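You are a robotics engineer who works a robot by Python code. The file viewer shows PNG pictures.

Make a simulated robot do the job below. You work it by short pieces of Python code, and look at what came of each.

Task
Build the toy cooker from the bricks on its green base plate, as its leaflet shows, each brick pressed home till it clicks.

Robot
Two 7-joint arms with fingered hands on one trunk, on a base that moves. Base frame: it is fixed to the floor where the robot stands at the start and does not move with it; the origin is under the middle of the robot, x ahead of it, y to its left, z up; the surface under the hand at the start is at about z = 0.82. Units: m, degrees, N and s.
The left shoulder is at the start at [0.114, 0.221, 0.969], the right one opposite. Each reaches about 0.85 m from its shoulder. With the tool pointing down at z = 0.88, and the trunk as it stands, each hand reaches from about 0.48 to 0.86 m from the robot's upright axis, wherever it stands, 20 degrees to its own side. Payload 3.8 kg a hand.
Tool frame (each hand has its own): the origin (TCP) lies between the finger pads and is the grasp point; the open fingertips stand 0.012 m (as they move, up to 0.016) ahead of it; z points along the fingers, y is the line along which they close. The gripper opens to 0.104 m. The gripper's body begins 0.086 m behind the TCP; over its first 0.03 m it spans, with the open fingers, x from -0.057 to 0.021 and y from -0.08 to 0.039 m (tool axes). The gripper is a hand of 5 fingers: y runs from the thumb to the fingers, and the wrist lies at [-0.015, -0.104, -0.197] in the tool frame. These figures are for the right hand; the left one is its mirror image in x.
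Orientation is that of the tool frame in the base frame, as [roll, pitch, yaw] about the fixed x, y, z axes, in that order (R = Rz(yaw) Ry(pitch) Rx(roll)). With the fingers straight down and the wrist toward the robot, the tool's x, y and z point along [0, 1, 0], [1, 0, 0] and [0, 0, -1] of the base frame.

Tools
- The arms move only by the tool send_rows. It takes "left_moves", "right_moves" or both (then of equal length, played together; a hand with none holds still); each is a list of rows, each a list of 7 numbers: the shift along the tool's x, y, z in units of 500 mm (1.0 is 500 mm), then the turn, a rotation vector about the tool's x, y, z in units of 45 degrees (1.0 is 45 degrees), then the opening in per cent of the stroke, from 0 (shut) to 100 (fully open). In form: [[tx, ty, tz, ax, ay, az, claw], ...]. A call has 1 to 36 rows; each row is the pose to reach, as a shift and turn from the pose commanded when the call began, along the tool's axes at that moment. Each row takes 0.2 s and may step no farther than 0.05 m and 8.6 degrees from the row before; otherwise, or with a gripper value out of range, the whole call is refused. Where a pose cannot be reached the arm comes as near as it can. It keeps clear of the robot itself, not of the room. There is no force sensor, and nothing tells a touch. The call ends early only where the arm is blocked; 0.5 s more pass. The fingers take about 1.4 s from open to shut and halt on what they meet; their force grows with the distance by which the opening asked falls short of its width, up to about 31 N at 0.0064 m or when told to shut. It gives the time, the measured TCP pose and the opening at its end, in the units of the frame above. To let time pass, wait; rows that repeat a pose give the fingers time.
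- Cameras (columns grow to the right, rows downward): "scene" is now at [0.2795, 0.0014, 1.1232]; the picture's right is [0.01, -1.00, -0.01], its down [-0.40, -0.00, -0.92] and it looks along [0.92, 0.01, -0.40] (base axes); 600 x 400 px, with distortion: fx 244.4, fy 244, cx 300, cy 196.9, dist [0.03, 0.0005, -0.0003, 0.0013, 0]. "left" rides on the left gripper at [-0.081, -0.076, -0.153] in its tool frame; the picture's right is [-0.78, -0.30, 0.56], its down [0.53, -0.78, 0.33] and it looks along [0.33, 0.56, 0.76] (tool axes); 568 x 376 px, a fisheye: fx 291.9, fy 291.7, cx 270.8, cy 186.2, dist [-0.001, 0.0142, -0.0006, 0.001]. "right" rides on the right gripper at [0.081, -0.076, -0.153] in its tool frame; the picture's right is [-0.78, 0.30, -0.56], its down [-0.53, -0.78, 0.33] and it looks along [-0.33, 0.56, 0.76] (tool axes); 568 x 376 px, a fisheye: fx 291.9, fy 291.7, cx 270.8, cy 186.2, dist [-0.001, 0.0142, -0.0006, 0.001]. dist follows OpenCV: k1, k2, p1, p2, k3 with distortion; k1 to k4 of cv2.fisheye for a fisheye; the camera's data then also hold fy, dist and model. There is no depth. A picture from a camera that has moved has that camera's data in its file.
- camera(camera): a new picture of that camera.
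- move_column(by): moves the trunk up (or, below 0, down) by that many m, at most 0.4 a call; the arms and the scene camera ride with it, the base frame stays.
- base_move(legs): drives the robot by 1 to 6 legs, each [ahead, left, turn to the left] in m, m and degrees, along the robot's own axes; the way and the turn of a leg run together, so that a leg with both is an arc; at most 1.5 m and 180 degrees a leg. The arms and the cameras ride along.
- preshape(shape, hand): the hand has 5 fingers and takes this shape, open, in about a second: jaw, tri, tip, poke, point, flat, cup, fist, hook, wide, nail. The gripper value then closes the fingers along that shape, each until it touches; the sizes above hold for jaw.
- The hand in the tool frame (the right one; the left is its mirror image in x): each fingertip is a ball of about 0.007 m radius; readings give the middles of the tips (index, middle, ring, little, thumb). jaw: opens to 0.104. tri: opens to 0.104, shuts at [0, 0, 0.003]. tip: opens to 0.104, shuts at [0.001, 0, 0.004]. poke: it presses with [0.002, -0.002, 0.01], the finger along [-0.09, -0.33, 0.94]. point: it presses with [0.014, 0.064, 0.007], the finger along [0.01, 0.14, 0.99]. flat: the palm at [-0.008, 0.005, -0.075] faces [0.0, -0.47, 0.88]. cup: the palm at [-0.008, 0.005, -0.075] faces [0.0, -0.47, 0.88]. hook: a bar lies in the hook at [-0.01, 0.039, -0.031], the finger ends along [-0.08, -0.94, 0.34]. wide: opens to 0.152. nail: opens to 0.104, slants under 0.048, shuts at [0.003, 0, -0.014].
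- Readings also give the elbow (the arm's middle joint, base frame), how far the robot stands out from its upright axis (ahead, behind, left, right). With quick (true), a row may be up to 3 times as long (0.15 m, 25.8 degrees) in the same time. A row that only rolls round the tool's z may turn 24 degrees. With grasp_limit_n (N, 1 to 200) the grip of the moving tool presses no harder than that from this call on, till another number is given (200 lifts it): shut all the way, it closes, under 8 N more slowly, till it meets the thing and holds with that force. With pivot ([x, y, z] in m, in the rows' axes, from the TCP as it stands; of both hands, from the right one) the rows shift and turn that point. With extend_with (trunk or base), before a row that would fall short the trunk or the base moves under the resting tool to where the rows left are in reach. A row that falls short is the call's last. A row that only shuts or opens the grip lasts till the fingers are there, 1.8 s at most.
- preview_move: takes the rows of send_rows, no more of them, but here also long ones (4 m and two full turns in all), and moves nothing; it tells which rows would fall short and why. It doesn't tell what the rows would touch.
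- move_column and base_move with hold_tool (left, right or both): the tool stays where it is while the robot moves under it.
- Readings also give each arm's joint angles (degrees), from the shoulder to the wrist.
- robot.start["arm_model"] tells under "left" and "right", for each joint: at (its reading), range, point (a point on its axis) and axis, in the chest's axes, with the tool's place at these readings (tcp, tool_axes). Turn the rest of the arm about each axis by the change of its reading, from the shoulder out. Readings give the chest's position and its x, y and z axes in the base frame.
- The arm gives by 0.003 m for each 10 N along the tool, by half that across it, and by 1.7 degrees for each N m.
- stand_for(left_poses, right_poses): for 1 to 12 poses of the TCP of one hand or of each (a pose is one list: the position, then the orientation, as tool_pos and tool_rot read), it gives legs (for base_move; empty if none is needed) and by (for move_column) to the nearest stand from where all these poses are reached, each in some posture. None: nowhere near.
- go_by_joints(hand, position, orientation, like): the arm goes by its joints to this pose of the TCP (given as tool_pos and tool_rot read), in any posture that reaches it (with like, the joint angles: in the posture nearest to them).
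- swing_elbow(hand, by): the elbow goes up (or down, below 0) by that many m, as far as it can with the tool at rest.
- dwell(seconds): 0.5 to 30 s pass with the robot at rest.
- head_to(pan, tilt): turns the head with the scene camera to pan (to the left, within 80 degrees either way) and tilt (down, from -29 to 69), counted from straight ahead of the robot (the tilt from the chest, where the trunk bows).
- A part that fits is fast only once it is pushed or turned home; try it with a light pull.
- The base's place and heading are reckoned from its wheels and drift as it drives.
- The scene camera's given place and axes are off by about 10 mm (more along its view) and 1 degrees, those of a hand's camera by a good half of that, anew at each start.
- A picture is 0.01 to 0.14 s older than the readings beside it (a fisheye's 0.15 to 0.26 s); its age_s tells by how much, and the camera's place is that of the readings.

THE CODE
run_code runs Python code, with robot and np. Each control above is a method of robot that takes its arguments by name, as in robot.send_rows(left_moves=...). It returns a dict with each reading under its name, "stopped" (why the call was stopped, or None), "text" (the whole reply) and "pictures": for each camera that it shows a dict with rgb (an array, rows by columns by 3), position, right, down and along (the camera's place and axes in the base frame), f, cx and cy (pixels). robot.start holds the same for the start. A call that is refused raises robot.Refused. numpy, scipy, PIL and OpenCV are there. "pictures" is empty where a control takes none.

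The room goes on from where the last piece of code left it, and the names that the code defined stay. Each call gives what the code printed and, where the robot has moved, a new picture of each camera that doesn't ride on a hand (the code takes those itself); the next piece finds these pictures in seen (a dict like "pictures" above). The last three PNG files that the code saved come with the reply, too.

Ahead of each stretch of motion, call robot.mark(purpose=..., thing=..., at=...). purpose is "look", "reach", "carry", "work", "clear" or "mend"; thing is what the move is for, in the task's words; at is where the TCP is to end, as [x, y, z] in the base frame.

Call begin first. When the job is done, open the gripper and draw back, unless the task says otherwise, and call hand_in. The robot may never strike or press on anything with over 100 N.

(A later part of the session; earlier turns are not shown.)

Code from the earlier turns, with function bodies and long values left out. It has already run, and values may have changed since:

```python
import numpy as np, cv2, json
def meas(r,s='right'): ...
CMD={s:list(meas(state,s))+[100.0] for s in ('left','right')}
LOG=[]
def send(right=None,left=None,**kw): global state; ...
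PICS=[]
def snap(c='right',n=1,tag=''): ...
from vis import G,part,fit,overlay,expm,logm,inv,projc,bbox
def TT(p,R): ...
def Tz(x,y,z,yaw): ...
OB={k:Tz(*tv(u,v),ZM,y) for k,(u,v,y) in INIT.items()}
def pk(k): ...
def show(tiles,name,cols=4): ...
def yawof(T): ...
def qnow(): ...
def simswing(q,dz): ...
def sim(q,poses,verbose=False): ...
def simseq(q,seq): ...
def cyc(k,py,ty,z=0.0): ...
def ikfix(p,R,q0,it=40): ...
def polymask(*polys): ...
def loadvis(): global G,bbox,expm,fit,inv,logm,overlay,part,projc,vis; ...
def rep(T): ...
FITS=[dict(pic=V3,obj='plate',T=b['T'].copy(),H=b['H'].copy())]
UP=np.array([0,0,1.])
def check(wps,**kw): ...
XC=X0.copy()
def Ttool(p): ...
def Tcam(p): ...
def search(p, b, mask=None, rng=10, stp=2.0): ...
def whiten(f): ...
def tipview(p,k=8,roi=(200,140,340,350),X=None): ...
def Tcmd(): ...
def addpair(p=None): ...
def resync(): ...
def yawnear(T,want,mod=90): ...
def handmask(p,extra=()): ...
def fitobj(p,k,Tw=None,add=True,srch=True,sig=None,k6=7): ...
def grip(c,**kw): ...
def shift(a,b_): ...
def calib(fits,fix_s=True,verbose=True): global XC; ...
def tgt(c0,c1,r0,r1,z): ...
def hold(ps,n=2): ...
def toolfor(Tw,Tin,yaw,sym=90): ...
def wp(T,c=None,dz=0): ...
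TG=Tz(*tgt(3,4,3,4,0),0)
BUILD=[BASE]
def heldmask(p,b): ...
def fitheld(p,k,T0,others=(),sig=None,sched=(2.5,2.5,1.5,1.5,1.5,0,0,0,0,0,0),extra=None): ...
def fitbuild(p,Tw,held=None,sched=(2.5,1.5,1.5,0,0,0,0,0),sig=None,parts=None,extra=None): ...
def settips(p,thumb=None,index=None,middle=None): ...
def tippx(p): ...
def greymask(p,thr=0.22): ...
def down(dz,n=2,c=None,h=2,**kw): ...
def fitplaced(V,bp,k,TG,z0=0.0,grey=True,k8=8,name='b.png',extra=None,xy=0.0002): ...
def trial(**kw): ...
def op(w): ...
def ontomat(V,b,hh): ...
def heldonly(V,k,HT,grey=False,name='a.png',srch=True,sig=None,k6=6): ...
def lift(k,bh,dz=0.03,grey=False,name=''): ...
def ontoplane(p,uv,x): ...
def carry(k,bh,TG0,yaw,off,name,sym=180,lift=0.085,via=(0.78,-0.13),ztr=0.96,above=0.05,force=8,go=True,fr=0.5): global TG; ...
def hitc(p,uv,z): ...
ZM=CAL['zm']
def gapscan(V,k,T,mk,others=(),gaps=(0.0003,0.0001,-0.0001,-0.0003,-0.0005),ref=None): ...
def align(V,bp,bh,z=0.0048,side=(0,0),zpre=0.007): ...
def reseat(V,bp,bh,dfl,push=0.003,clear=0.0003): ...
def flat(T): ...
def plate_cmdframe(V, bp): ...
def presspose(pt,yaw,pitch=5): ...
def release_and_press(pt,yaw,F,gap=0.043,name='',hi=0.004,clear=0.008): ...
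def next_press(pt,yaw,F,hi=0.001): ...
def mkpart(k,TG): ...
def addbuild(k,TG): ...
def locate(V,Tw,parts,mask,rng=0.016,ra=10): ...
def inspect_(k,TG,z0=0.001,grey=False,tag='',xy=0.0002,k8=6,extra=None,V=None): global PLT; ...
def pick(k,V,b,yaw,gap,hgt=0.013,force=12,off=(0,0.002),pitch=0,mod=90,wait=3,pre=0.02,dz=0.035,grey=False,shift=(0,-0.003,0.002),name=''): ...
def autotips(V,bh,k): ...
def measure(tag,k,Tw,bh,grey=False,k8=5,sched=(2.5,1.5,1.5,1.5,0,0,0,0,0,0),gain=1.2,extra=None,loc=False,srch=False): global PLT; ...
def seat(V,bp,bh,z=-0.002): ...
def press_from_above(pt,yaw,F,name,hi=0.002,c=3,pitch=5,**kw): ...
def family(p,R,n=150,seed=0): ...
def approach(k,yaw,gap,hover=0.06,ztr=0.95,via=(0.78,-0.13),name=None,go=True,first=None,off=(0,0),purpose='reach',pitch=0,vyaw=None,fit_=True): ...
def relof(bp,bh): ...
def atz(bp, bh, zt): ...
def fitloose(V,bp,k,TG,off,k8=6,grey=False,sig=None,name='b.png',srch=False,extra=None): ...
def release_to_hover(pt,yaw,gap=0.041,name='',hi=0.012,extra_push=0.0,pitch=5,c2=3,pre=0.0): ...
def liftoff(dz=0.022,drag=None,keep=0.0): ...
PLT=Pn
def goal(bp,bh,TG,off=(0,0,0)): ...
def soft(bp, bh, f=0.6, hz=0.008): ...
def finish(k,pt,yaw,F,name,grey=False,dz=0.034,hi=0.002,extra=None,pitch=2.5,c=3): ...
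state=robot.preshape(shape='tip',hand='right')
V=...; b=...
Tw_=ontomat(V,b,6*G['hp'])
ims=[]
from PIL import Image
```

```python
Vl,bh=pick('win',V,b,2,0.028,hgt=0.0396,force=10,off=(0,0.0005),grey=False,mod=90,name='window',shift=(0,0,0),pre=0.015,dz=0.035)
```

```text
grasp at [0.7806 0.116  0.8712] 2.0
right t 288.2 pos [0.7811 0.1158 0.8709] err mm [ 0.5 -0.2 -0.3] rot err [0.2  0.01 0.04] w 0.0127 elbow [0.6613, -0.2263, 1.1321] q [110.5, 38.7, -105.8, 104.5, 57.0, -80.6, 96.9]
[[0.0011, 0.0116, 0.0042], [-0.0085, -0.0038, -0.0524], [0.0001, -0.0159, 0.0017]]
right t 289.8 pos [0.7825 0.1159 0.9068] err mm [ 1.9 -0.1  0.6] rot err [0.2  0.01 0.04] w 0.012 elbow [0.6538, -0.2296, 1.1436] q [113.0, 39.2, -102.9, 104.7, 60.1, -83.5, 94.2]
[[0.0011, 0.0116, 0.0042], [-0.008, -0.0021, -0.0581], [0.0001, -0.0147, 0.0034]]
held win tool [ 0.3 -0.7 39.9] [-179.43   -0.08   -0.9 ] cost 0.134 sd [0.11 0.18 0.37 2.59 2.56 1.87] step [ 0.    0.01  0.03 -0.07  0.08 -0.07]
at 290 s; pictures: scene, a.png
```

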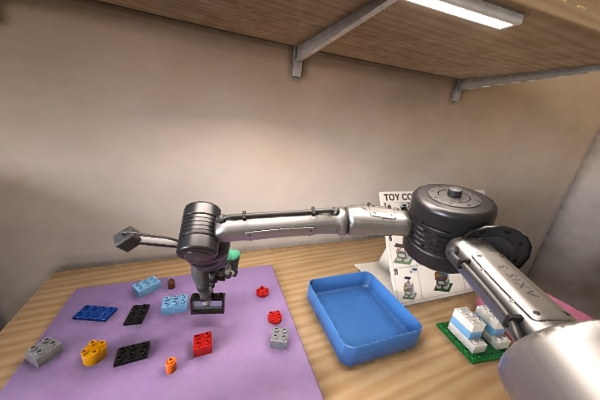

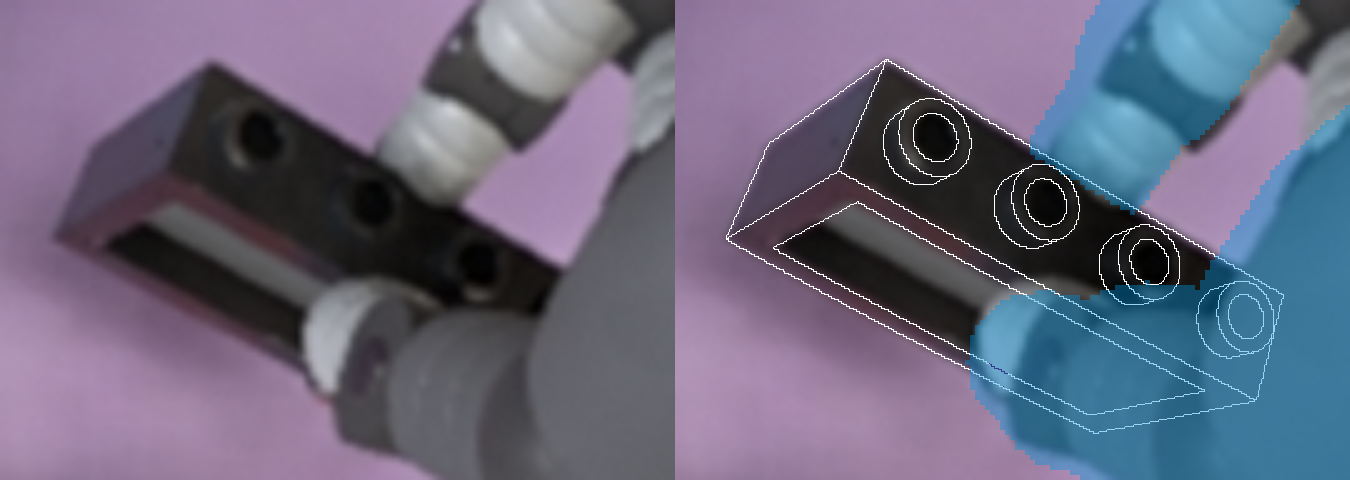

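```python
TG0=Tz(*tgt(2,5,1,1,3),0)
carry('win',bh,TG0,yawof(PLT)+90,off=(0,-0.005,0.012),name='window',sym=180,fr=0.5,via=(0.765,-0.18),lift=0.06,ztr=0.985,above=0.05,force=10,go=False)
```

```text
21 bad 0 minelbow 1.002 margin 10 end elbow [ 0.322 -0.47   1.002] q [131 137 -99 109  80 -71 -11]
every row is in reach
at 290 s; pictures: scene
```

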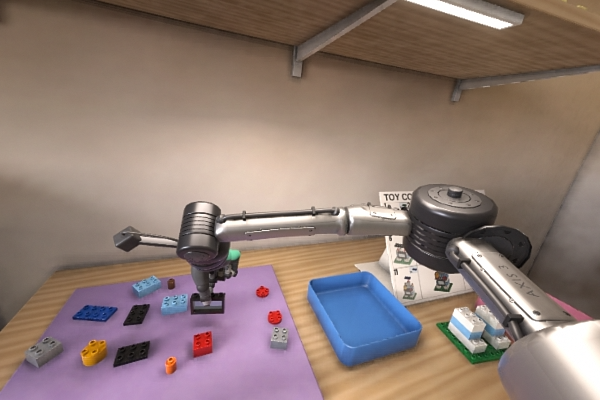

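```python
for fr,via in ((-2,(0.765,-0.18)),(-4,(0.765,-0.22)),(3,(0.765,-0.18)),(0.5,(0.80,-0.2)),(0.5,(0.72,-0.2))):
    print(fr,via);carry('win',bh,TG0,yawof(PLT)+90,off=(0,-0.005,0.012),name='window',sym=180,fr=fr,via=via,lift=0.06,ztr=0.985,above=0.05,force=10,go=False)
print([(l['time'],l['right_elbow']) for l in LOG if l['right_tool_pos'][1]<-0.4 and l['right_tool_rot'][2]>60][:30])
```

```text
-2 (0.765, -0.18)
21 bad 0 minelbow 0.997 margin 10 end elbow [ 0.324 -0.468  0.997] q [133 137 -99 109  79 -72 -11]
every row is in reach
-4 (0.765, -0.22)
21 bad 0 minelbow 0.994 margin 10 end elbow [ 0.325 -0.467  0.994] q [134 137 -99 109  78 -73 -11]
every row is in reach
3 (0.765, -0.18)
21 bad 0 minelbow 1.008 margin 10 end elbow [ 0.32  -0.472  1.008] q [129 137 -98 109  81 -70 -11]
every row is in reach
0.5 (0.8, -0.2)
21 bad 0 minelbow 1.003 margin 10 end elbow [ 0.321 -0.47   1.003] q [131 137 -99 109  80 -71 -11]
every row is in reach
0.5 (0.72, -0.2)
21 bad 0 minelbow 0.999 margin 4 end elbow [ 0.323 -0.469  0.999] q [132 137 -99 109  79 -72 -11]
every row is in reach
[(10.5, [0.5763, -0.4045, 0.8925]), (57.2, [0.3572, -0.4859, 1.152]), (59.5, [0.3519, -0.4882, 1.121]), (60.7, [0.3519, -0.4882, 1.121]), (61.4, [0.3519, -0.4882, 1.121]), (62.1, [0.3519, -0.4882, 1.121]), (63.4, [0.3569, -0.4879, 1.1277]), (64.3, [0.3569, -0.4879, 1.1277]), (65.2, [0.3586, -0.4864, 1.1262]), (66.1, [0.3584, -0.4873, 1.1262]), (71.4, [0.3434, -0.4858, 1.1336]), (72.8, [0.3475, -0.488, 1.1288]), (74.1, [0.3473, -0.4886, 1.1284]), (75.4, [0.3456, -0.4884, 1.1278]), (77.4, [0.3524, -0.4861, 1.1397]), (88.4, [0.2992, -0.4688, 1.0187])]
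at 290 s; pictures: scene
```

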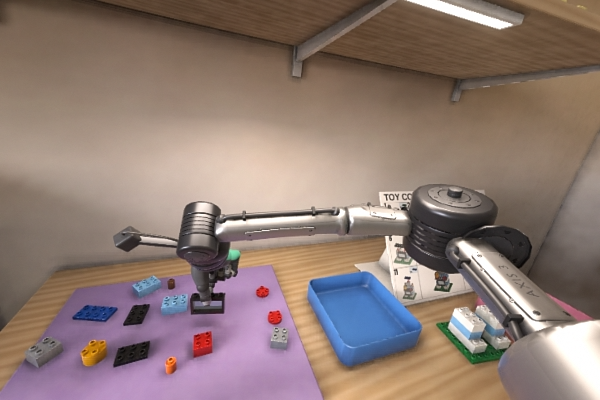

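```python
carry('win',bh,TG0,yawof(PLT)+90,off=(0,-0.005,0.012),name='window',sym=180,fr=1.0,via=(0.775,-0.18),lift=0.06,ztr=0.985,above=0.05,force=10)
V,bp,bh=measure('win over',"win",PLT,bh,grey=False,loc=True)
```

```text
21 bad 0 minelbow 1.003 margin 10 end elbow [ 0.321 -0.47   1.003] q [131 137 -99 109  80 -71 -11]
every row is in reach
right t 294.1 pos [ 0.7385 -0.4791  0.8981] err mm [ 0.3 -1.  -0.7] rot err [0.18 0.2  0.29] w 0.0119 elbow [0.3207, -0.471, 1.0099] q [129.0, 136.5, -98.0, 107.9, 81.4, -70.1, -11.1]
build world [ 767.1 -475.3  826.9] [ -0.06  -0.04 -80.52] cost 0.449 sd [0.04 0.08 0.13 1.23 1.04 0.87] step [-0.   -0.    0.    0.02 -0.01 -0.02]
held win tool [ 0.  -1.1 38.1] [-179.63   -0.96   -0.19] cost 0.252 sd [0.19 0.18 0.47 3.65 3.22 3.45] step [-0.01 -0.   -0.01 -0.05  0.12 -0.29]
REL (plate axes) [-1.8 -5.8 14.6] [-0.04 -0.75 -0.27]
at 294 s; pictures: scene, b.png
```

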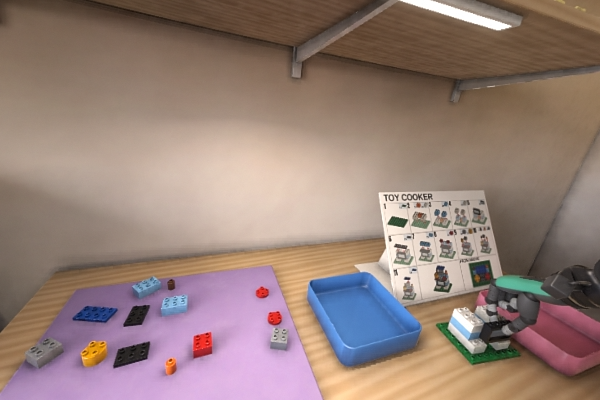

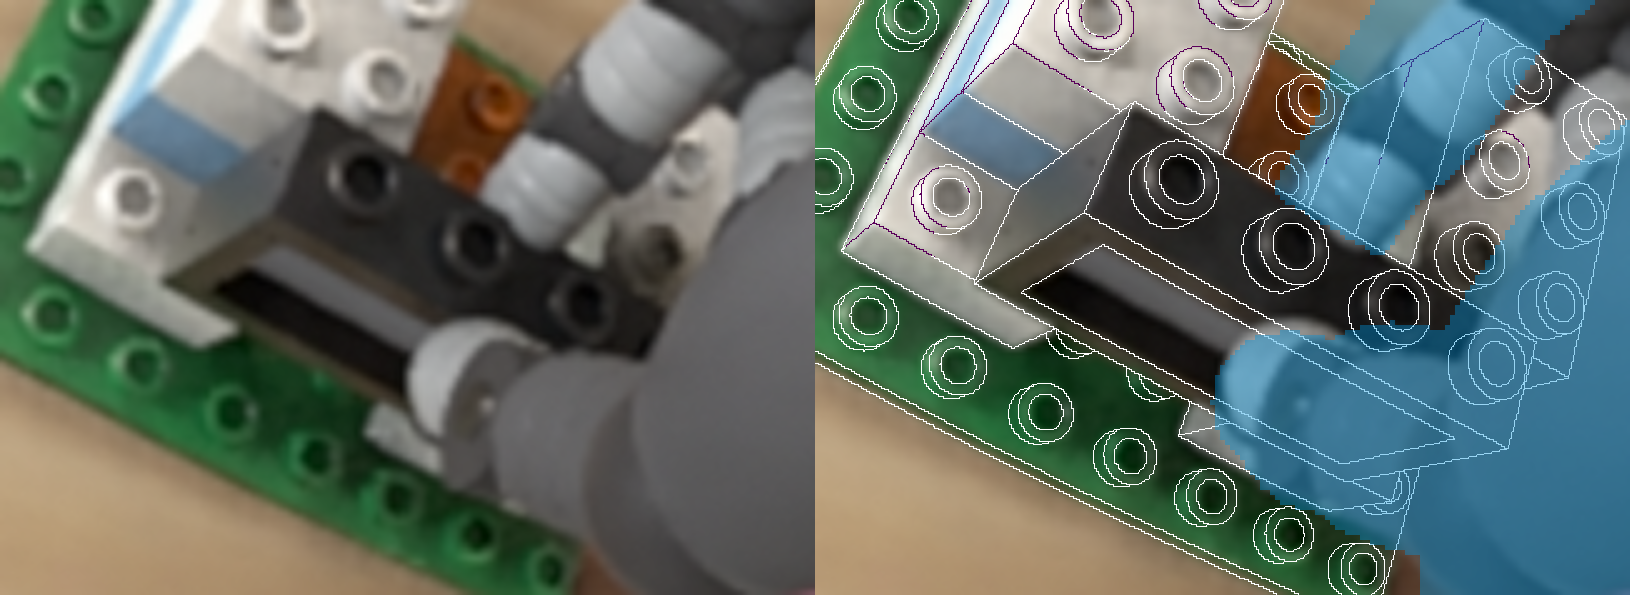

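```python
BIAS=np.array([0.0002,0.0,0])
bh2=soft(bp,atz(bp,bh,0.0138),0.8,0.03)
Tw=align(V,bp,bh2,z=0.0055,zpre=0.008,side=(0,-0.001))
V,bp,bh=measure('win al',"win",Tw,bh)
```

```text
REL at z [-1.5 -5.4 13.8] [-0.04 -0.75 -0.27]
right t 295.4 pos [ 0.7443 -0.4782  0.8911] err mm [0.4 1.2 0.6] rot err [0.09 0.11 0.17] w 0.0118 elbow [0.3261, -0.4705, 1.0039] q [130.4, 135.9, -99.6, 106.5, 81.1, -69.5, -11.7]
build world [ 765.5 -474.5  828.7] [  0.1    0.02 -80.52] cost 0.412 sd [0.04 0.06 0.11 1.07 0.9  0.74] step [-0.    0.   -0.01 -0.    0.02 -0.  ]
held win tool [ 0.2 -1.4 38.4] [-177.66   -0.83    0.1 ] cost 0.282 sd [0.19 0.21 0.47 4.07 3.48 4.1 ] step [ 0.02 -0.06 -0.13  0.43 -1.26  0.42]
REL (plate axes) [-0.1 -0.1  5.5] [-1.9  -0.14 -0.6 ]
at 295 s; pictures: scene, b.png
```

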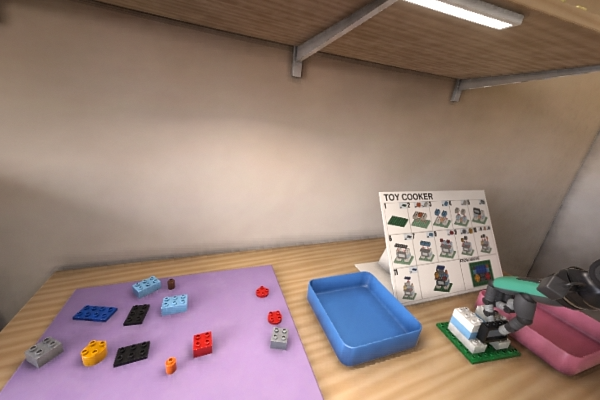

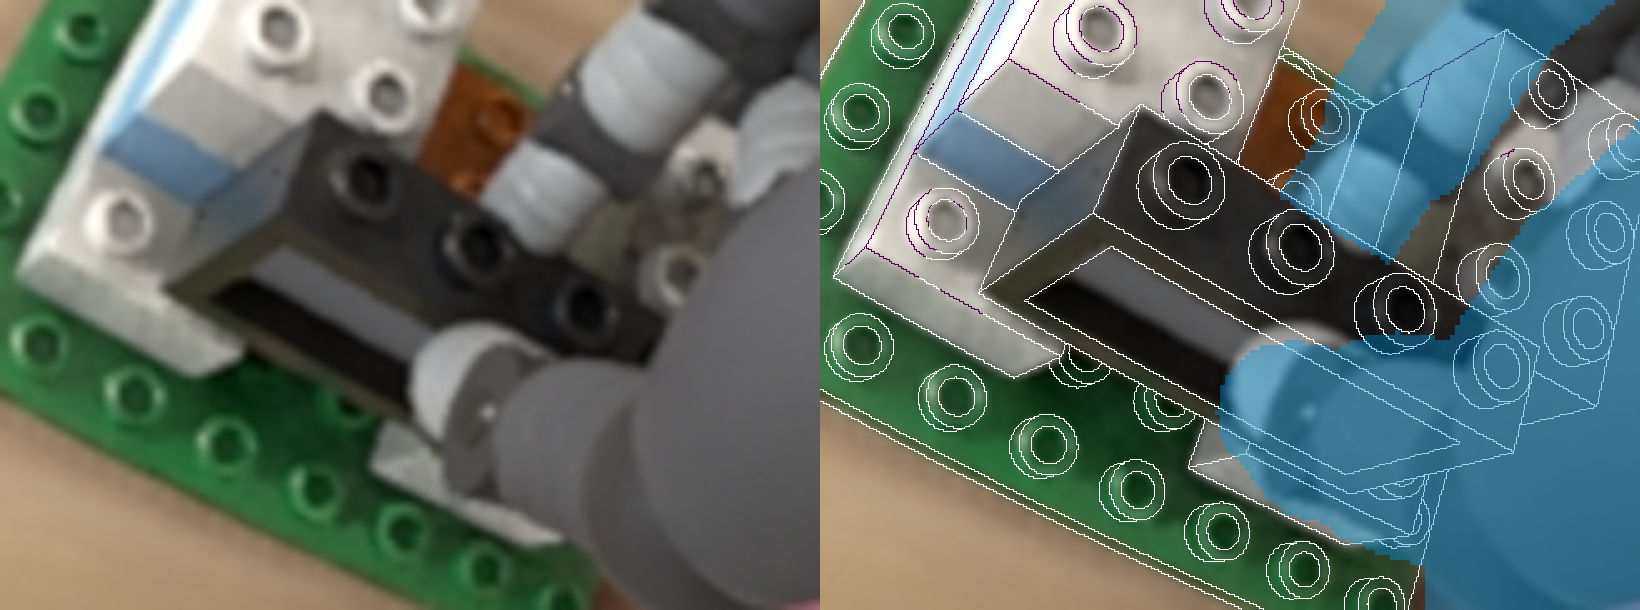

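```python
Va=[p for p in PICS if p['tag']=='win over'][-1];Vb=V;Vc=[p for p in PICS if p['tag']=='win lifted'][-1]
roi=[165,165,305,275]
def crop(p,roi,k=6,g=1.8):
    im=cv2.resize(p['f32'][roi[1]:roi[3],roi[0]:roi[2]],None,fx=k,fy=k,interpolation=cv2.INTER_CUBIC);return np.clip(255*(np.clip(im,0,255)/255)**(1/g),0,255).astype(np.uint8)
A_,B_=crop(Va,roi),crop(Vb,roi);mix=np.stack([A_.mean(2),B_.mean(2),B_.mean(2)],2).astype(np.uint8)
bh_,o,mk=fitheld(V,'win',bh['T'],[bp],sched=(1.5,0,0,0,0,0,0,0,0,0));print(rep(relof(bp,bh_)))
show([A_,B_,mix,overlay(V,[bh_],roi,6,None,1.8)[1]],'a.png',2)
```

```text
held win tool [ 0.2 -1.2 38.7] [-177.57   -0.72    0.04] cost 0.282 sd [0.19 0.22 0.49 4.21 3.54 4.07] step [-0.   -0.   -0.01  0.08 -0.07 -0.09]
[-0.1  0.1  5.2] [-1.99 -0.03 -0.54]
at 295 s; pictures: a.png
```

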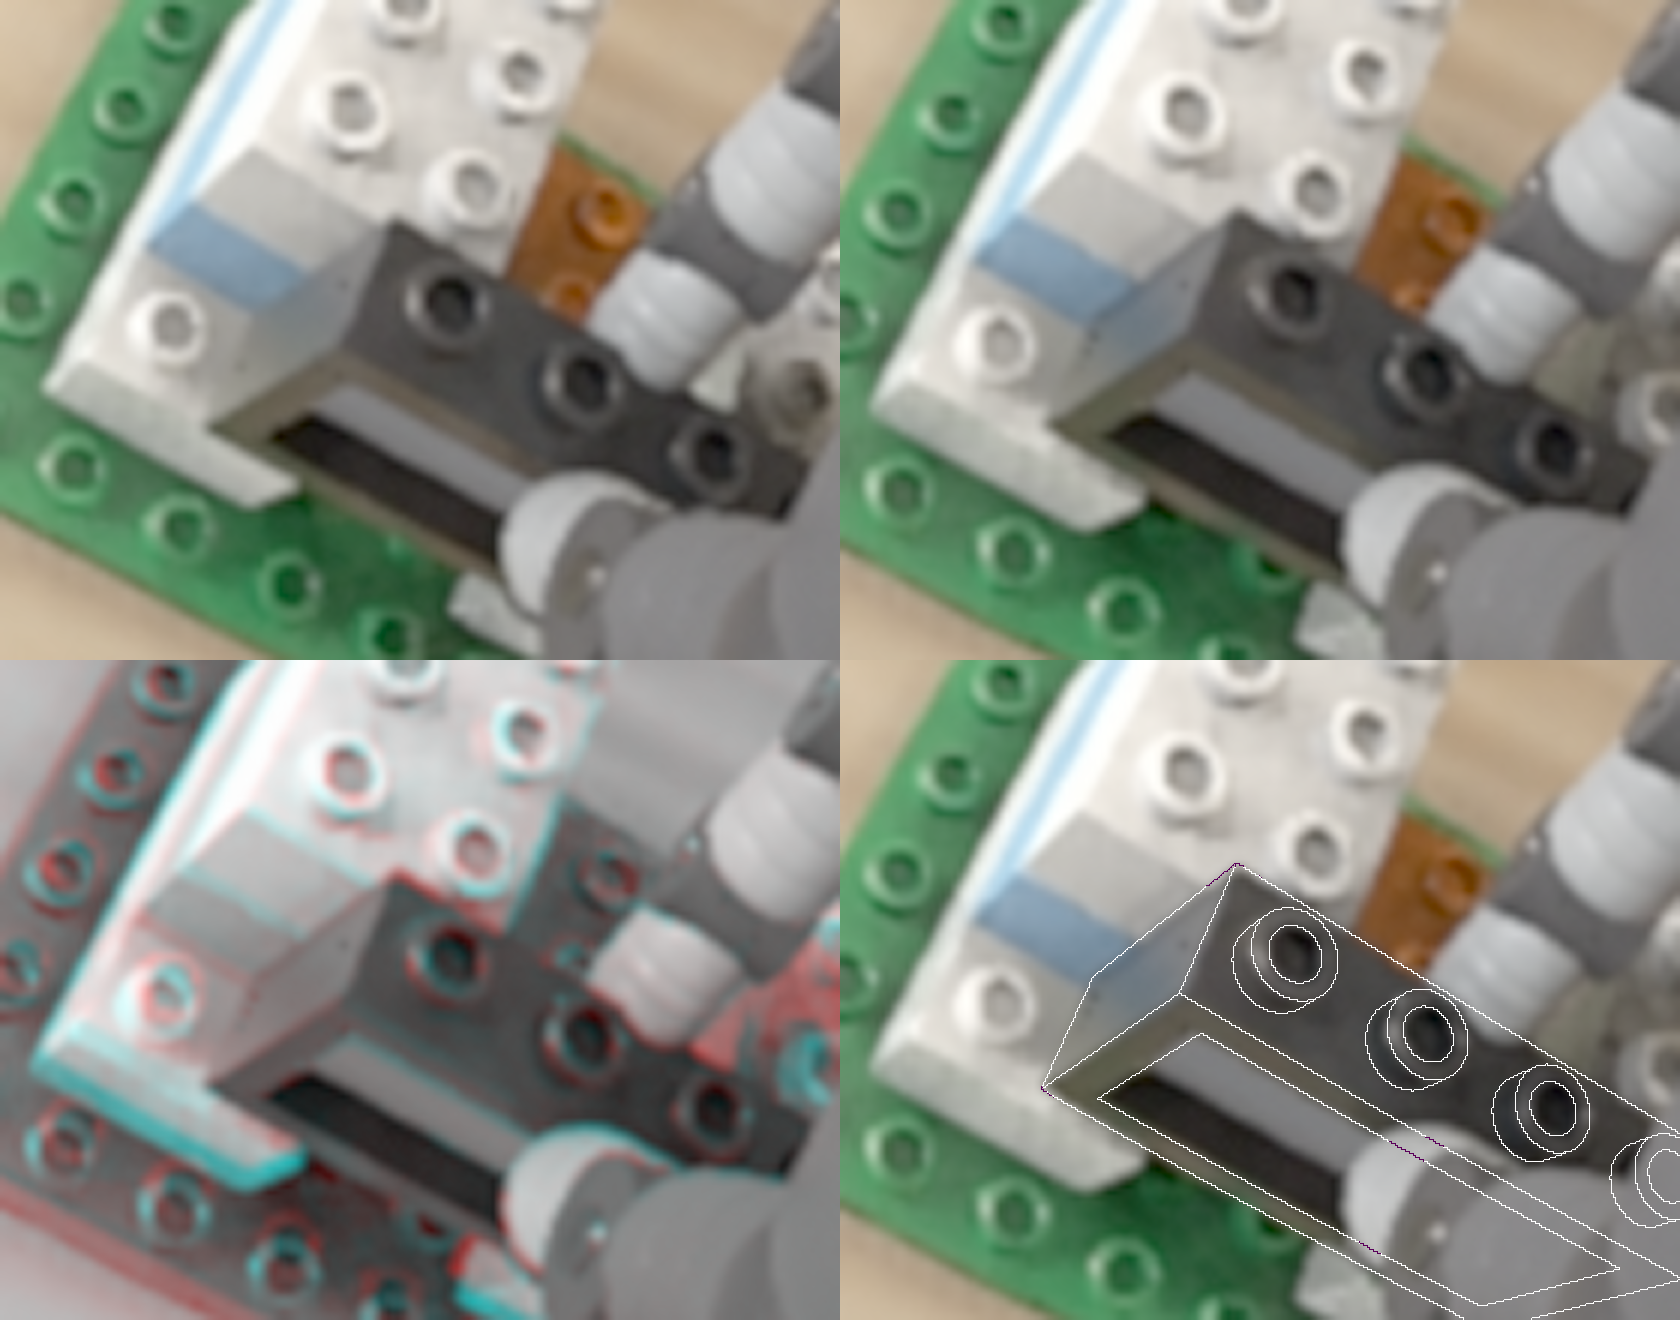

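```python
bh=bh_;bh2=atz(bp,bh,0.006)
BIAS=np.array([0.0001,0.0009,0])
robot.mark(purpose='work',thing='press the window onto its studs',at=[float(x) for x in goal(bp,bh2,TG)[:3,3]])
Tg=goal(bp,bh2,TG,(0,0,0.006));print(np.round((Tg[:3,3]-CMD['right'][0])*1000,2))
Tw=Tcam(V)@bp['T'];c=CMD['right'][2]
send(hold([wp(Tg,c,dz) for dz in (0,-0.001,-0.003,-0.005,-0.007)]))
V,bp,bh=measure('win seat',"win",Tw,bh);print(state['right_fingertips'])
```

```text
REL at z [-0.4 -0.3  6. ] [-1.99 -0.03 -0.54]
[-0.05 -0.53  0.02]
right t 296.9 pos [ 0.743  -0.4795  0.8864] err mm [-0.9  0.4  2.8] rot err [ 0.   -0.11 -0.09] w 0.012 elbow [0.3167, -0.4667, 0.9988] q [131.0, 137.6, -100.6, 107.0, 81.4, -67.1, -13.5]
build world [ 767.1 -475.5  827.6] [ -0.03   0.11 -80.53] cost 0.378 sd [0.04 0.06 0.09 0.98 0.82 0.66] step [ 0.    0.   -0.01 -0.06 -0.02 -0.01]
held win tool [-0.5 -1.6 39.4] [-173.41   -1.22    0.69] cost 0.420 sd [0.3  0.38 0.78 6.96 5.11 6.88] step [ 0.   -0.07 -0.19  0.48 -1.24 -0.3 ]
REL (plate axes) [ 1.1  0.9 -0.5] [-3.93 -0.61 -0.72]
[[0.0011, 0.0116, 0.0042], [-0.008, -0.0021, -0.0581], [-0.0251, -0.0039, -0.0668], [-0.0368, -0.0056, -0.0709], [0.001, -0.0137, 0.002]]
at 297 s; pictures: scene, b.png
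```

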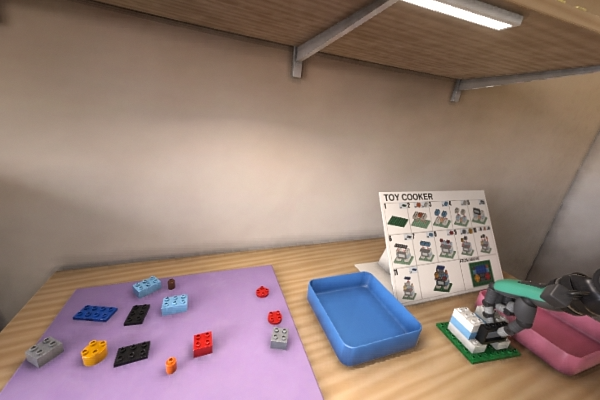

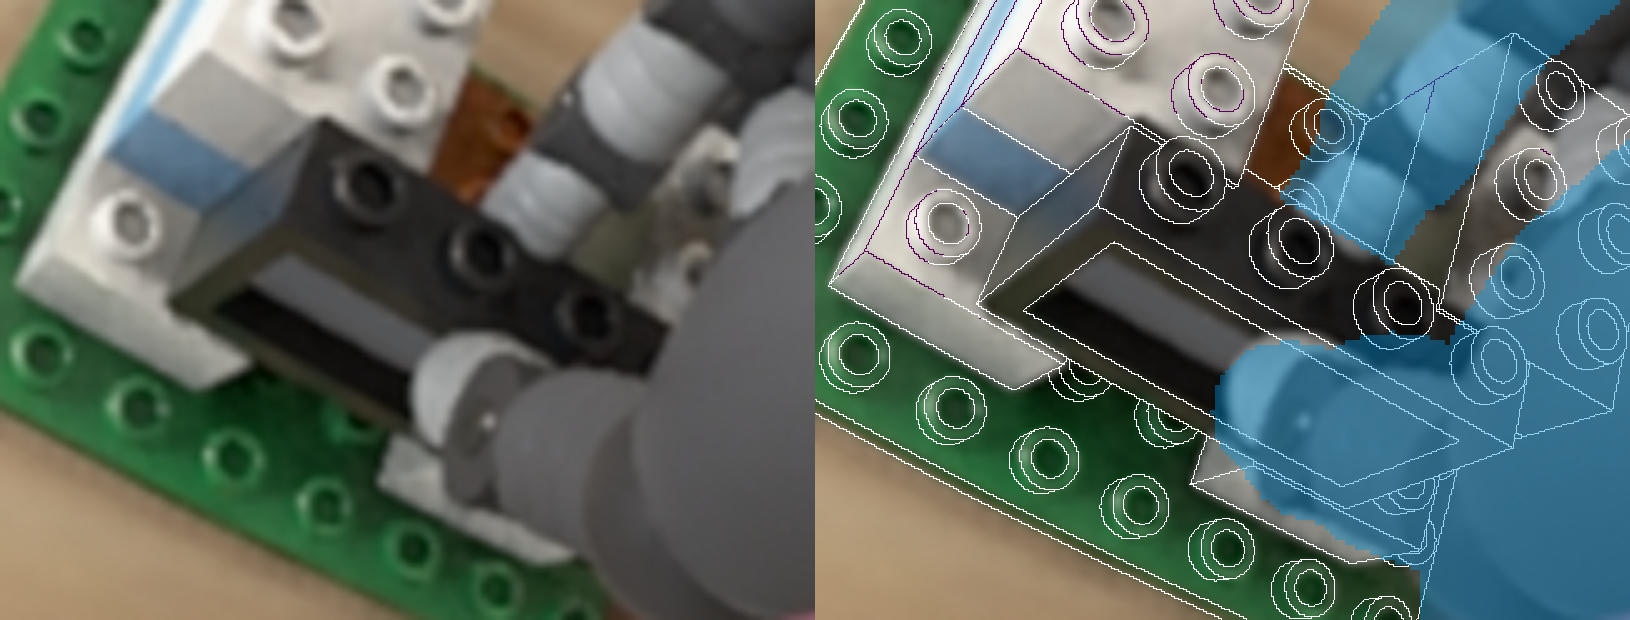

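```python
def fitrel(V,bp,k,off,sig,others=True,k8=6,grey=False,name='b.png',sched=(1.5,1.5,0,0,0,0,0,0,0),gain=1.5,extra=None,mk=None):
    b=dict(T=bp['T']@TT(off,np.eye(3))@TG,parts=pk(k),sig=sig);mk=heldmask(V,b) if mk is None else mk
    if grey:mk=mk|greymask(V)
    if extra is not None:mk=mk|extra
    o=fit(V,[b]+([dict(bp,free=False)] if others else []),mk,sched=sched,margin=6)
    print('REL',k,rep(relof(bp,b)),'cost %.3f'%o['cost'],'sd',np.round(np.sqrt(np.diag(b['C']))*1000,2),'tool',rep(XC@b['T']))
    if name:
        k8=min(k8,880//(o['roi'][2]-o['roi'][0]));im,ov=overlay(V,[bp,b],o['roi'],k8,mk,gain);show([im,ov],name)
    return b
b1=fitrel(V,bp,'win',(0,-0.0005,0.002),[0.003,0.003,0.003,0.05,0.05,0.05],others=False,name='a.png')
b2=fitrel(V,bp,'win',(0,-0.0002,0.002),[0.003,0.00005,0.003,0.001,0.05,0.001],others=True)
```

```text
REL win [1.  1.1 0.5] [-0.74 -0.75  0.18] cost 0.500 sd [0.36 0.41 0.87 7.24 8.08 7.85] tool [-0.4 -1.3 38.4] [-176.6    -1.32   -0.22]
REL win [ 0.3 -0.2  3.3] [-0.04 -0.85 -0.01] cost 0.245 sd [0.09 0.05 0.13 0.97 2.54 0.97] tool [ 0.4 -2.5 35.6] [-177.3    -1.43   -0.03]
at 297 s; pictures: a.png, b.png
```

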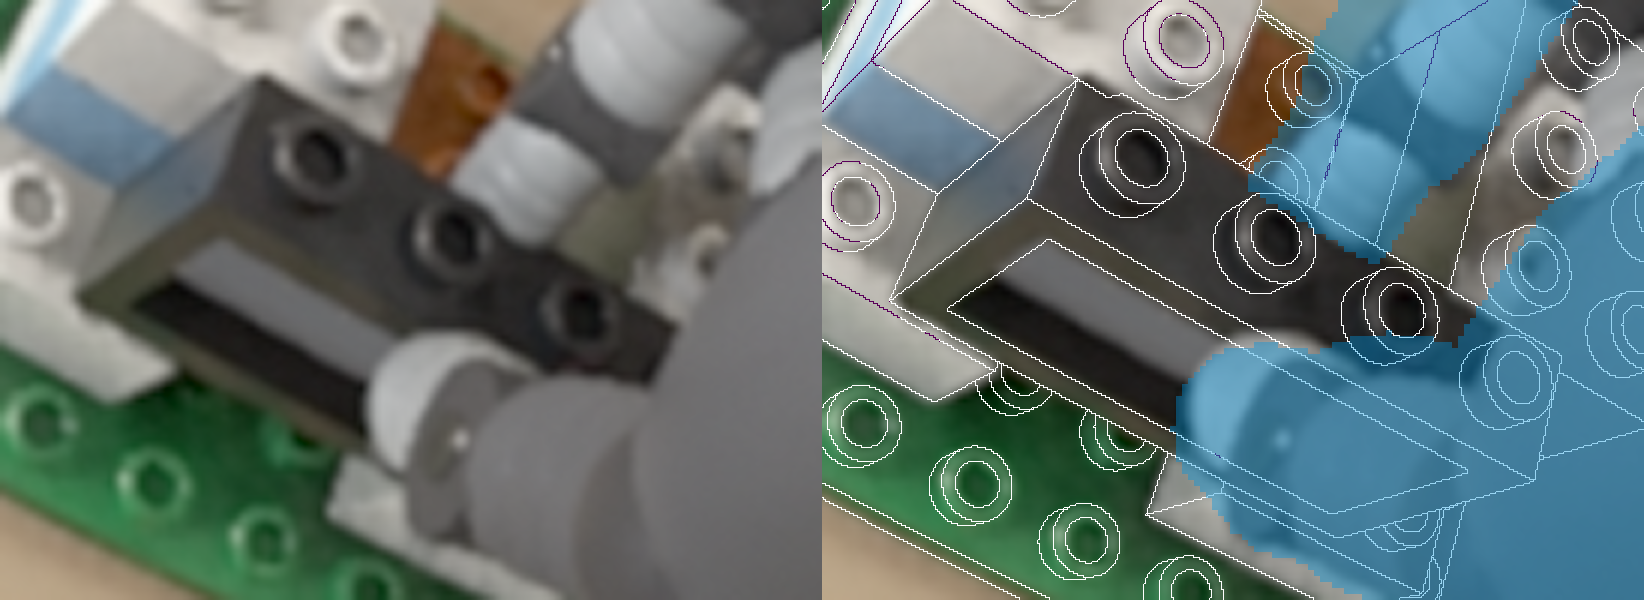

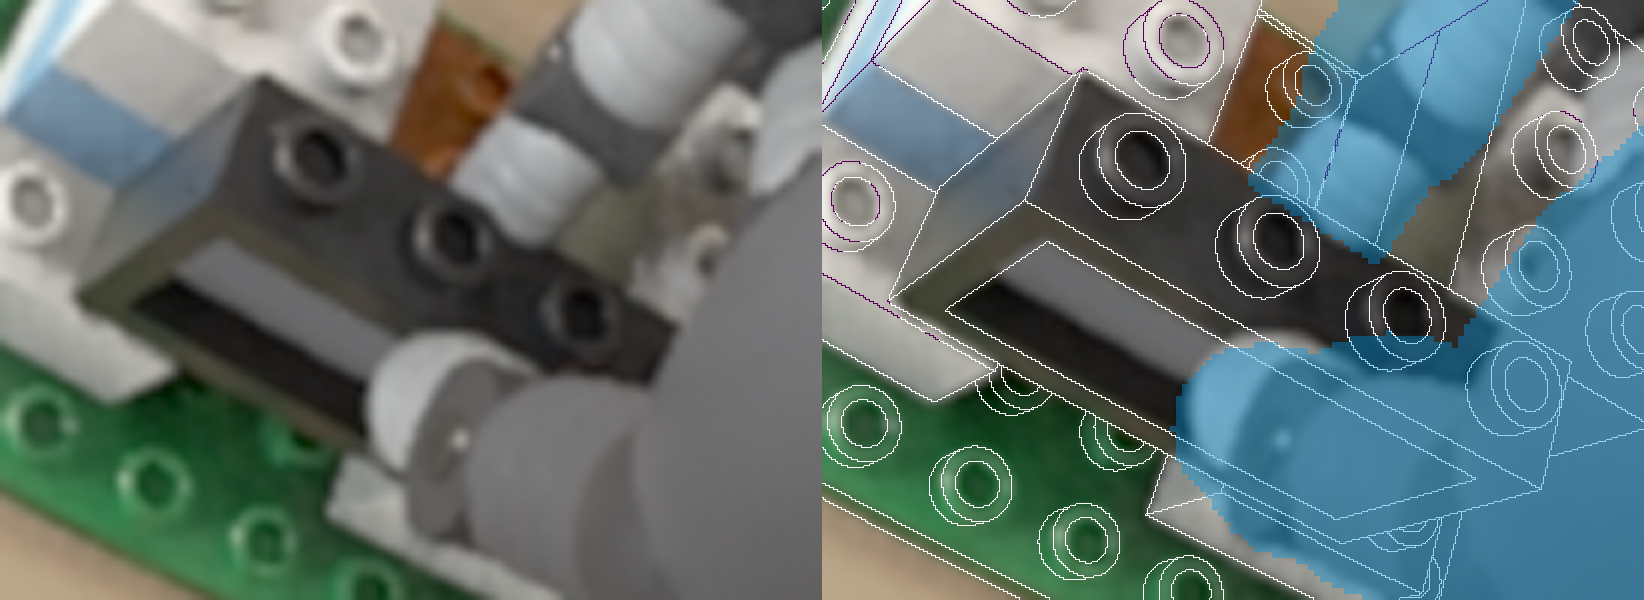

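```python
down(0.005,n=3,grasp_limit_n=14)
V=snap(n=3,tag='win push');bhx=dict(b2);autotips(V,bhx,'win')
bp,o1,mk1=fitbuild(V,PLT,b2,sched=(2.5,1.5,1.5,0,0,0,0));PLT=flat(Tcam(V)@bp['T'])
b1=fitrel(V,bp,'win',(0,-0.0005,0.001),[0.003,0.003,0.003,0.05,0.05,0.05],others=False,name=None)
b2=fitrel(V,bp,'win',(0,-0.0001,0.001),[0.003,0.00005,0.003,0.001,0.05,0.001],others=True);print(state['right_fingertips'])
```

```text
right t 298.0 pos [ 0.7441 -0.4796  0.8838] err mm [0.2 0.3 5.2] rot err [-0.08 -0.23 -0.09] w 0.0111 elbow [0.3192, -0.4684, 0.9984] q [131.0, 137.8, -101.1, 106.9, 81.3, -66.4, -13.7]
build world [ 767.4 -474.7  827.1] [ -0.11   0.08 -80.47] cost 0.385 sd [0.03 0.06 0.09 0.95 0.78 0.66] step [-0.   -0.    0.    0.03 -0.09 -0.  ]
REL win [ 1.   1.2 -1.5] [ 0.22 -0.81 -0.29] cost 0.521 sd [0.35 0.38 0.84 6.72 7.93 7.31] tool [-0.2 -1.5 37.4] [-177.4    -1.33    0.2 ]
REL win [ 0.2 -0.   0.2] [ 0.02 -0.43 -0.04] cost 0.269 sd [0.09 0.05 0.13 0.95 2.63 0.97] tool [ 0.6 -2.6 35.6] [-177.19   -0.94   -0.03]
[[0.0011, 0.0116, 0.0042], [-0.008, -0.0021, -0.0581], [-0.0251, -0.0039, -0.0668], [-0.0368, -0.0056, -0.0709], [0.001, -0.0137, 0.002]]
at 298 s; pictures: scene, b.png
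```

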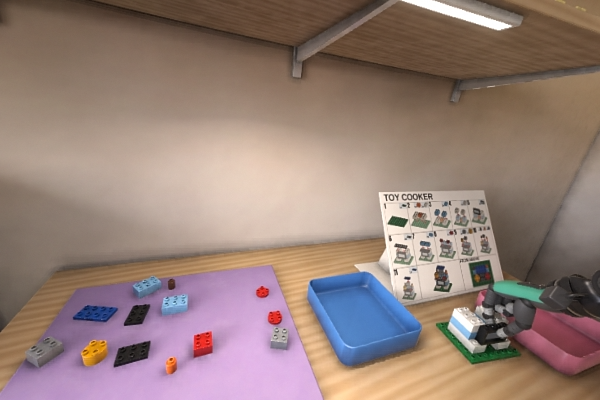

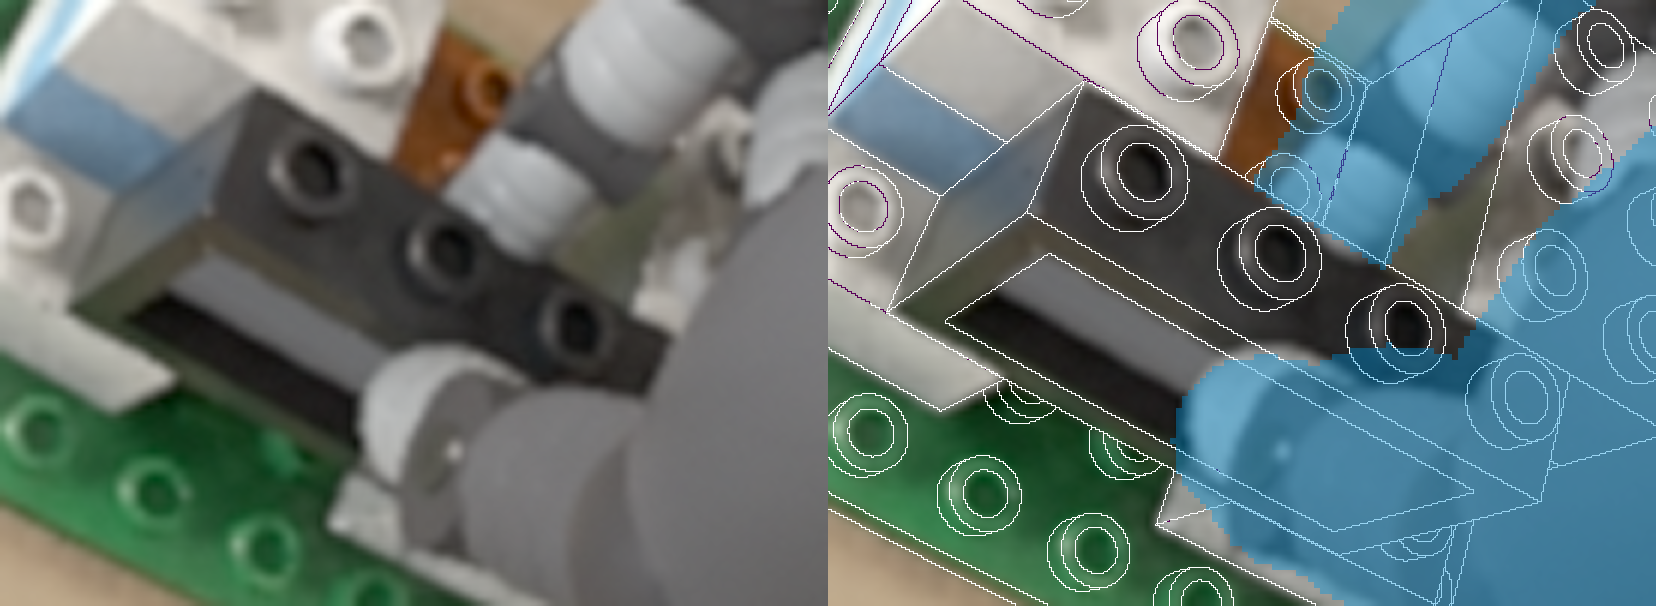

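```python
def release_up(gap,dz=0.035,extra_push=0.0,name='',pre=0.0):
    p,R,c=CMD['right'];pm=meas(state)[0];dfl=max(pm[2]-p[2]-0.0003,0);p1=p+UP*(dfl-pre);c1=op(gap)
    if extra_push: send([(p-UP*extra_push*f,R,c) for f in (0.5,1,1)])
    robot.mark(purpose='clear',thing=name,at=[float(x) for x in p1+dz*UP])
    rows=[((p+p1)/2,R,c),(p1,R,c),(p1,R,c),(p1,R,c1),(p1+UP*0.001,R,c1)]+[(p1+UP*z,R,c1) for z in (0.007,0.018,dz-0.005,dz)]
    return send(hold(rows))
release_up(0.027,dz=0.04,extra_push=0.003,name='window')
V=snap(n=3,tag='win placed')
Tw=locate(V,PLT,BUILD+[mkpart('win',TG)],heldmask(V,None));hb=dict(T=inv(Tcam(V))@Tw@TG,parts=pk('win'))
bp,o1,mk1=fitbuild(V,Tw,hb,sched=(2.5,1.5,1.5,0,0,0,0),sig=[0.004,0.004,0.002,0.006,0.006,0.05]);PLT=flat(Tcam(V)@bp['T'])
b2=fitrel(V,bp,'win',(0,-0.0001,0.001),[0.0002,0.00005,0.003,0.001,0.05,0.001],others=True,mk=heldmask(V,None))
```

```text
right t 298.8 pos [ 0.7437 -0.4802  0.8822] err mm [-0.2 -0.3  6.6] rot err [-0.05 -0.42 -0.09] w 0.0111 elbow [0.3192, -0.4684, 0.9984] q [130.9, 137.9, -101.2, 106.9, 81.4, -66.1, -13.8]
right t 301.8 pos [ 0.7439 -0.4807  0.9232] err mm [-0.  -0.8 -0.3] rot err [-0.03  0.09 -0.09] w 0.0307 elbow [0.3283, -0.4715, 1.01] q [130.3, 135.6, -95.1, 107.1, 83.0, -72.1, -12.0]
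build world [ 765.8 -474.6  828.3] [ -0.01   0.06 -80.48] cost 0.402 sd [0.05 0.07 0.13 1.15 1.09 0.84] step [ 0.01 -0.   -0.01 -0.03 -0.04 -0.06]
REL win [ 0.1 -0.1  0.1] [ 0.03  0.06 -0.03] cost 0.355 sd [0.11 0.05 0.17 0.98 3.2  0.96] tool [ 0.5 -3.1 76.2] [-177.49   -0.62    0.01]
at 302 s; pictures: scene, b.png
```

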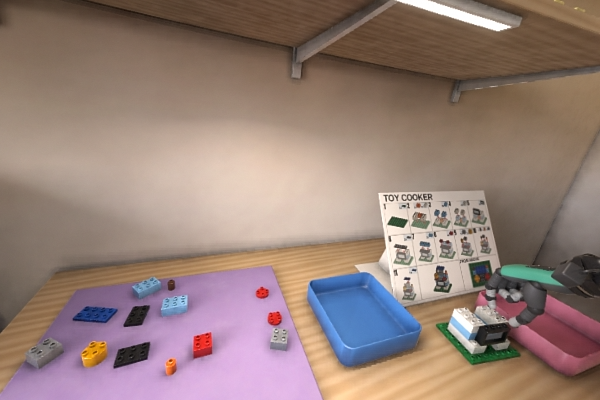

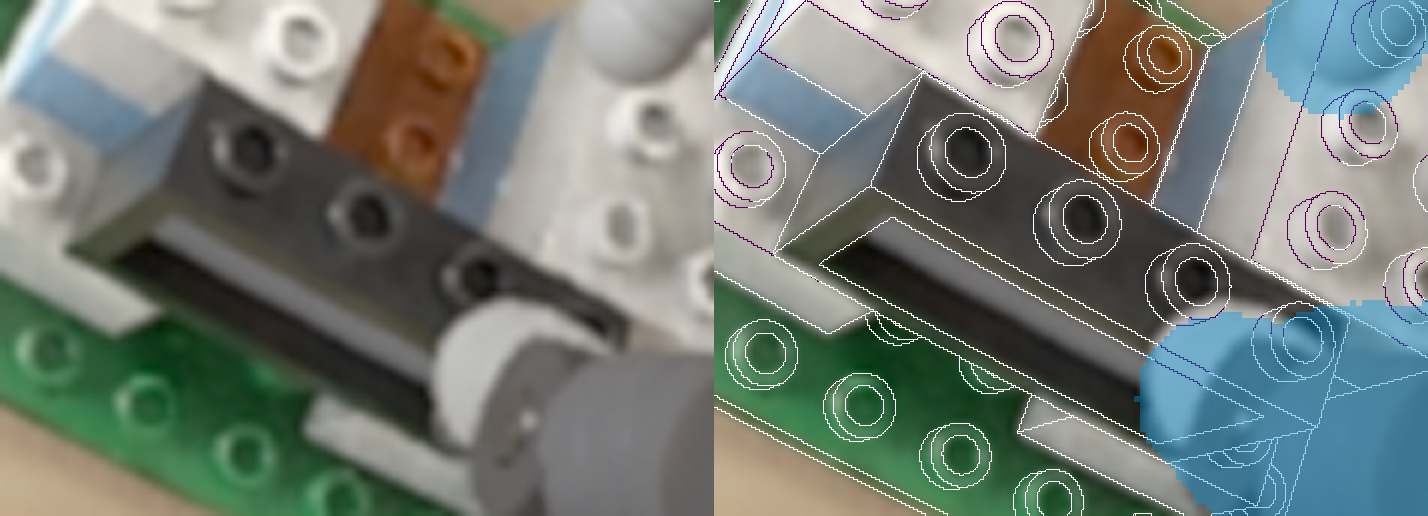

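```python
addbuild('win',TG);PLT[2,3]=0.8277
robot.mark(purpose='reach',thing='black 2x3 plate',at=[float(OB['bk1'][0,3]),float(OB['bk1'][1,3]),ZM+0.013])
state=robot.preshape(shape='tri',hand='right');CMD['right'][2]=100.0
V,b=approach('bk1',yawnear(OB['bk1'],18,90),0.05,name='black 2x3 plate',off=(0,0.002),hover=0.05,via=(0.76,-0.16),ztr=0.955,pitch=3)
```

```text
23 bad 0 minelbow 1.012 margin 10 end elbow [ 0.652 -0.139  1.144] q [ 111   21 -106   98   57  -76   94]
every row is in reach
right t 308.3 pos [0.7196 0.2293 0.8817] err mm [ 0.2 -0.4  0.1] rot err [-0.06 -0.13 -0.14] w 0.0508 elbow [0.6531, -0.138, 1.1413] q [110.2, 21.4, -105.3, 97.8, 55.9, -76.5, 93.9]
bk1 world [716.9 227.2 829.7] [  0.11   0.76 107.36] tool [-0.7 -5.2 51.1] [-176.89   -0.73    0.34] cost 0.203 step 0.0
at 308 s; pictures: scene, a.png
```

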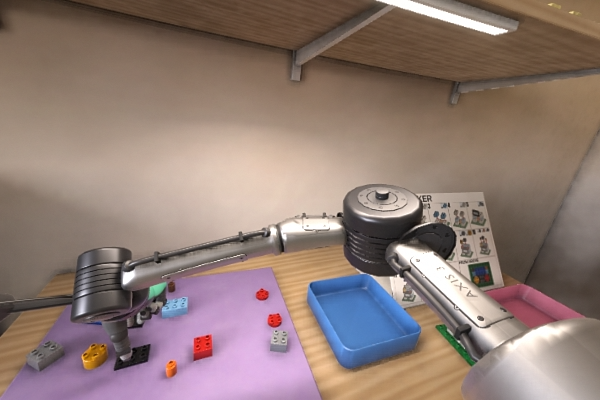

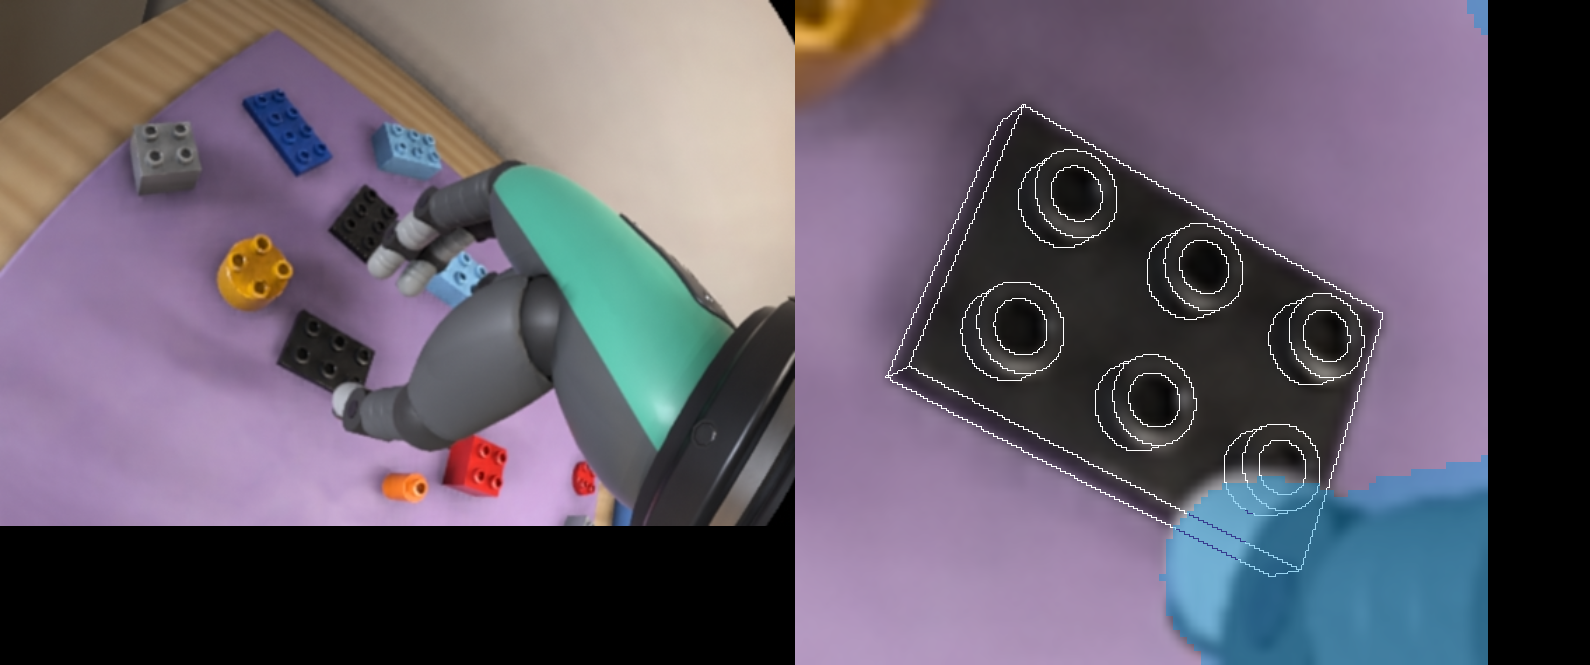

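```python
tests=[f for f in FITS if f['pic'].get('tag','').endswith('hover')][-7:]
for gam in (1.0,1.5,2.2):
    G['gam']=gam;out=[]
    for f in tests:
        k=f['obj'].replace('_old','');p=f['pic'];bb=dict(T=f['T'].copy(),parts=pk(k),sig=[0.01,0.01,0.005,0.01,0.01,0.2])
        o=fit(p,[bb],handmask(p),sched=(0,0,0,0,0,0));out.append('%s %.1f (%.3f)'%(k,(Tcam(p)@bb['T'])[2,3]*1000,o['cost']))
    print(gam,out)
G['gam']=1.0
```

```text
1.0 ['w4c 833.2 (0.352)', 'lb1 832.3 (0.373)', 'lb2 832.6 (0.395)', 'w3a 833.7 (0.437)', 'w3b 832.7 (0.563)', 'win 830.6 (0.170)', 'bk1 829.6 (0.203)']
1.5 ['w4c 833.0 (0.489)', 'lb1 832.1 (0.453)', 'lb2 832.4 (0.438)', 'w3a 833.3 (0.579)', 'w3b 832.4 (0.705)', 'win 831.0 (0.132)', 'bk1 830.3 (0.135)']
2.2 ['w4c 832.8 (0.619)', 'lb1 831.7 (0.504)', 'lb2 832.0 (0.436)', 'w3a 832.9 (0.705)', 'w3b 832.0 (0.807)', 'win 831.4 (0.089)', 'bk1 831.5 (0.075)']
at 308 s; pictures: none, as the robot has not moved
```

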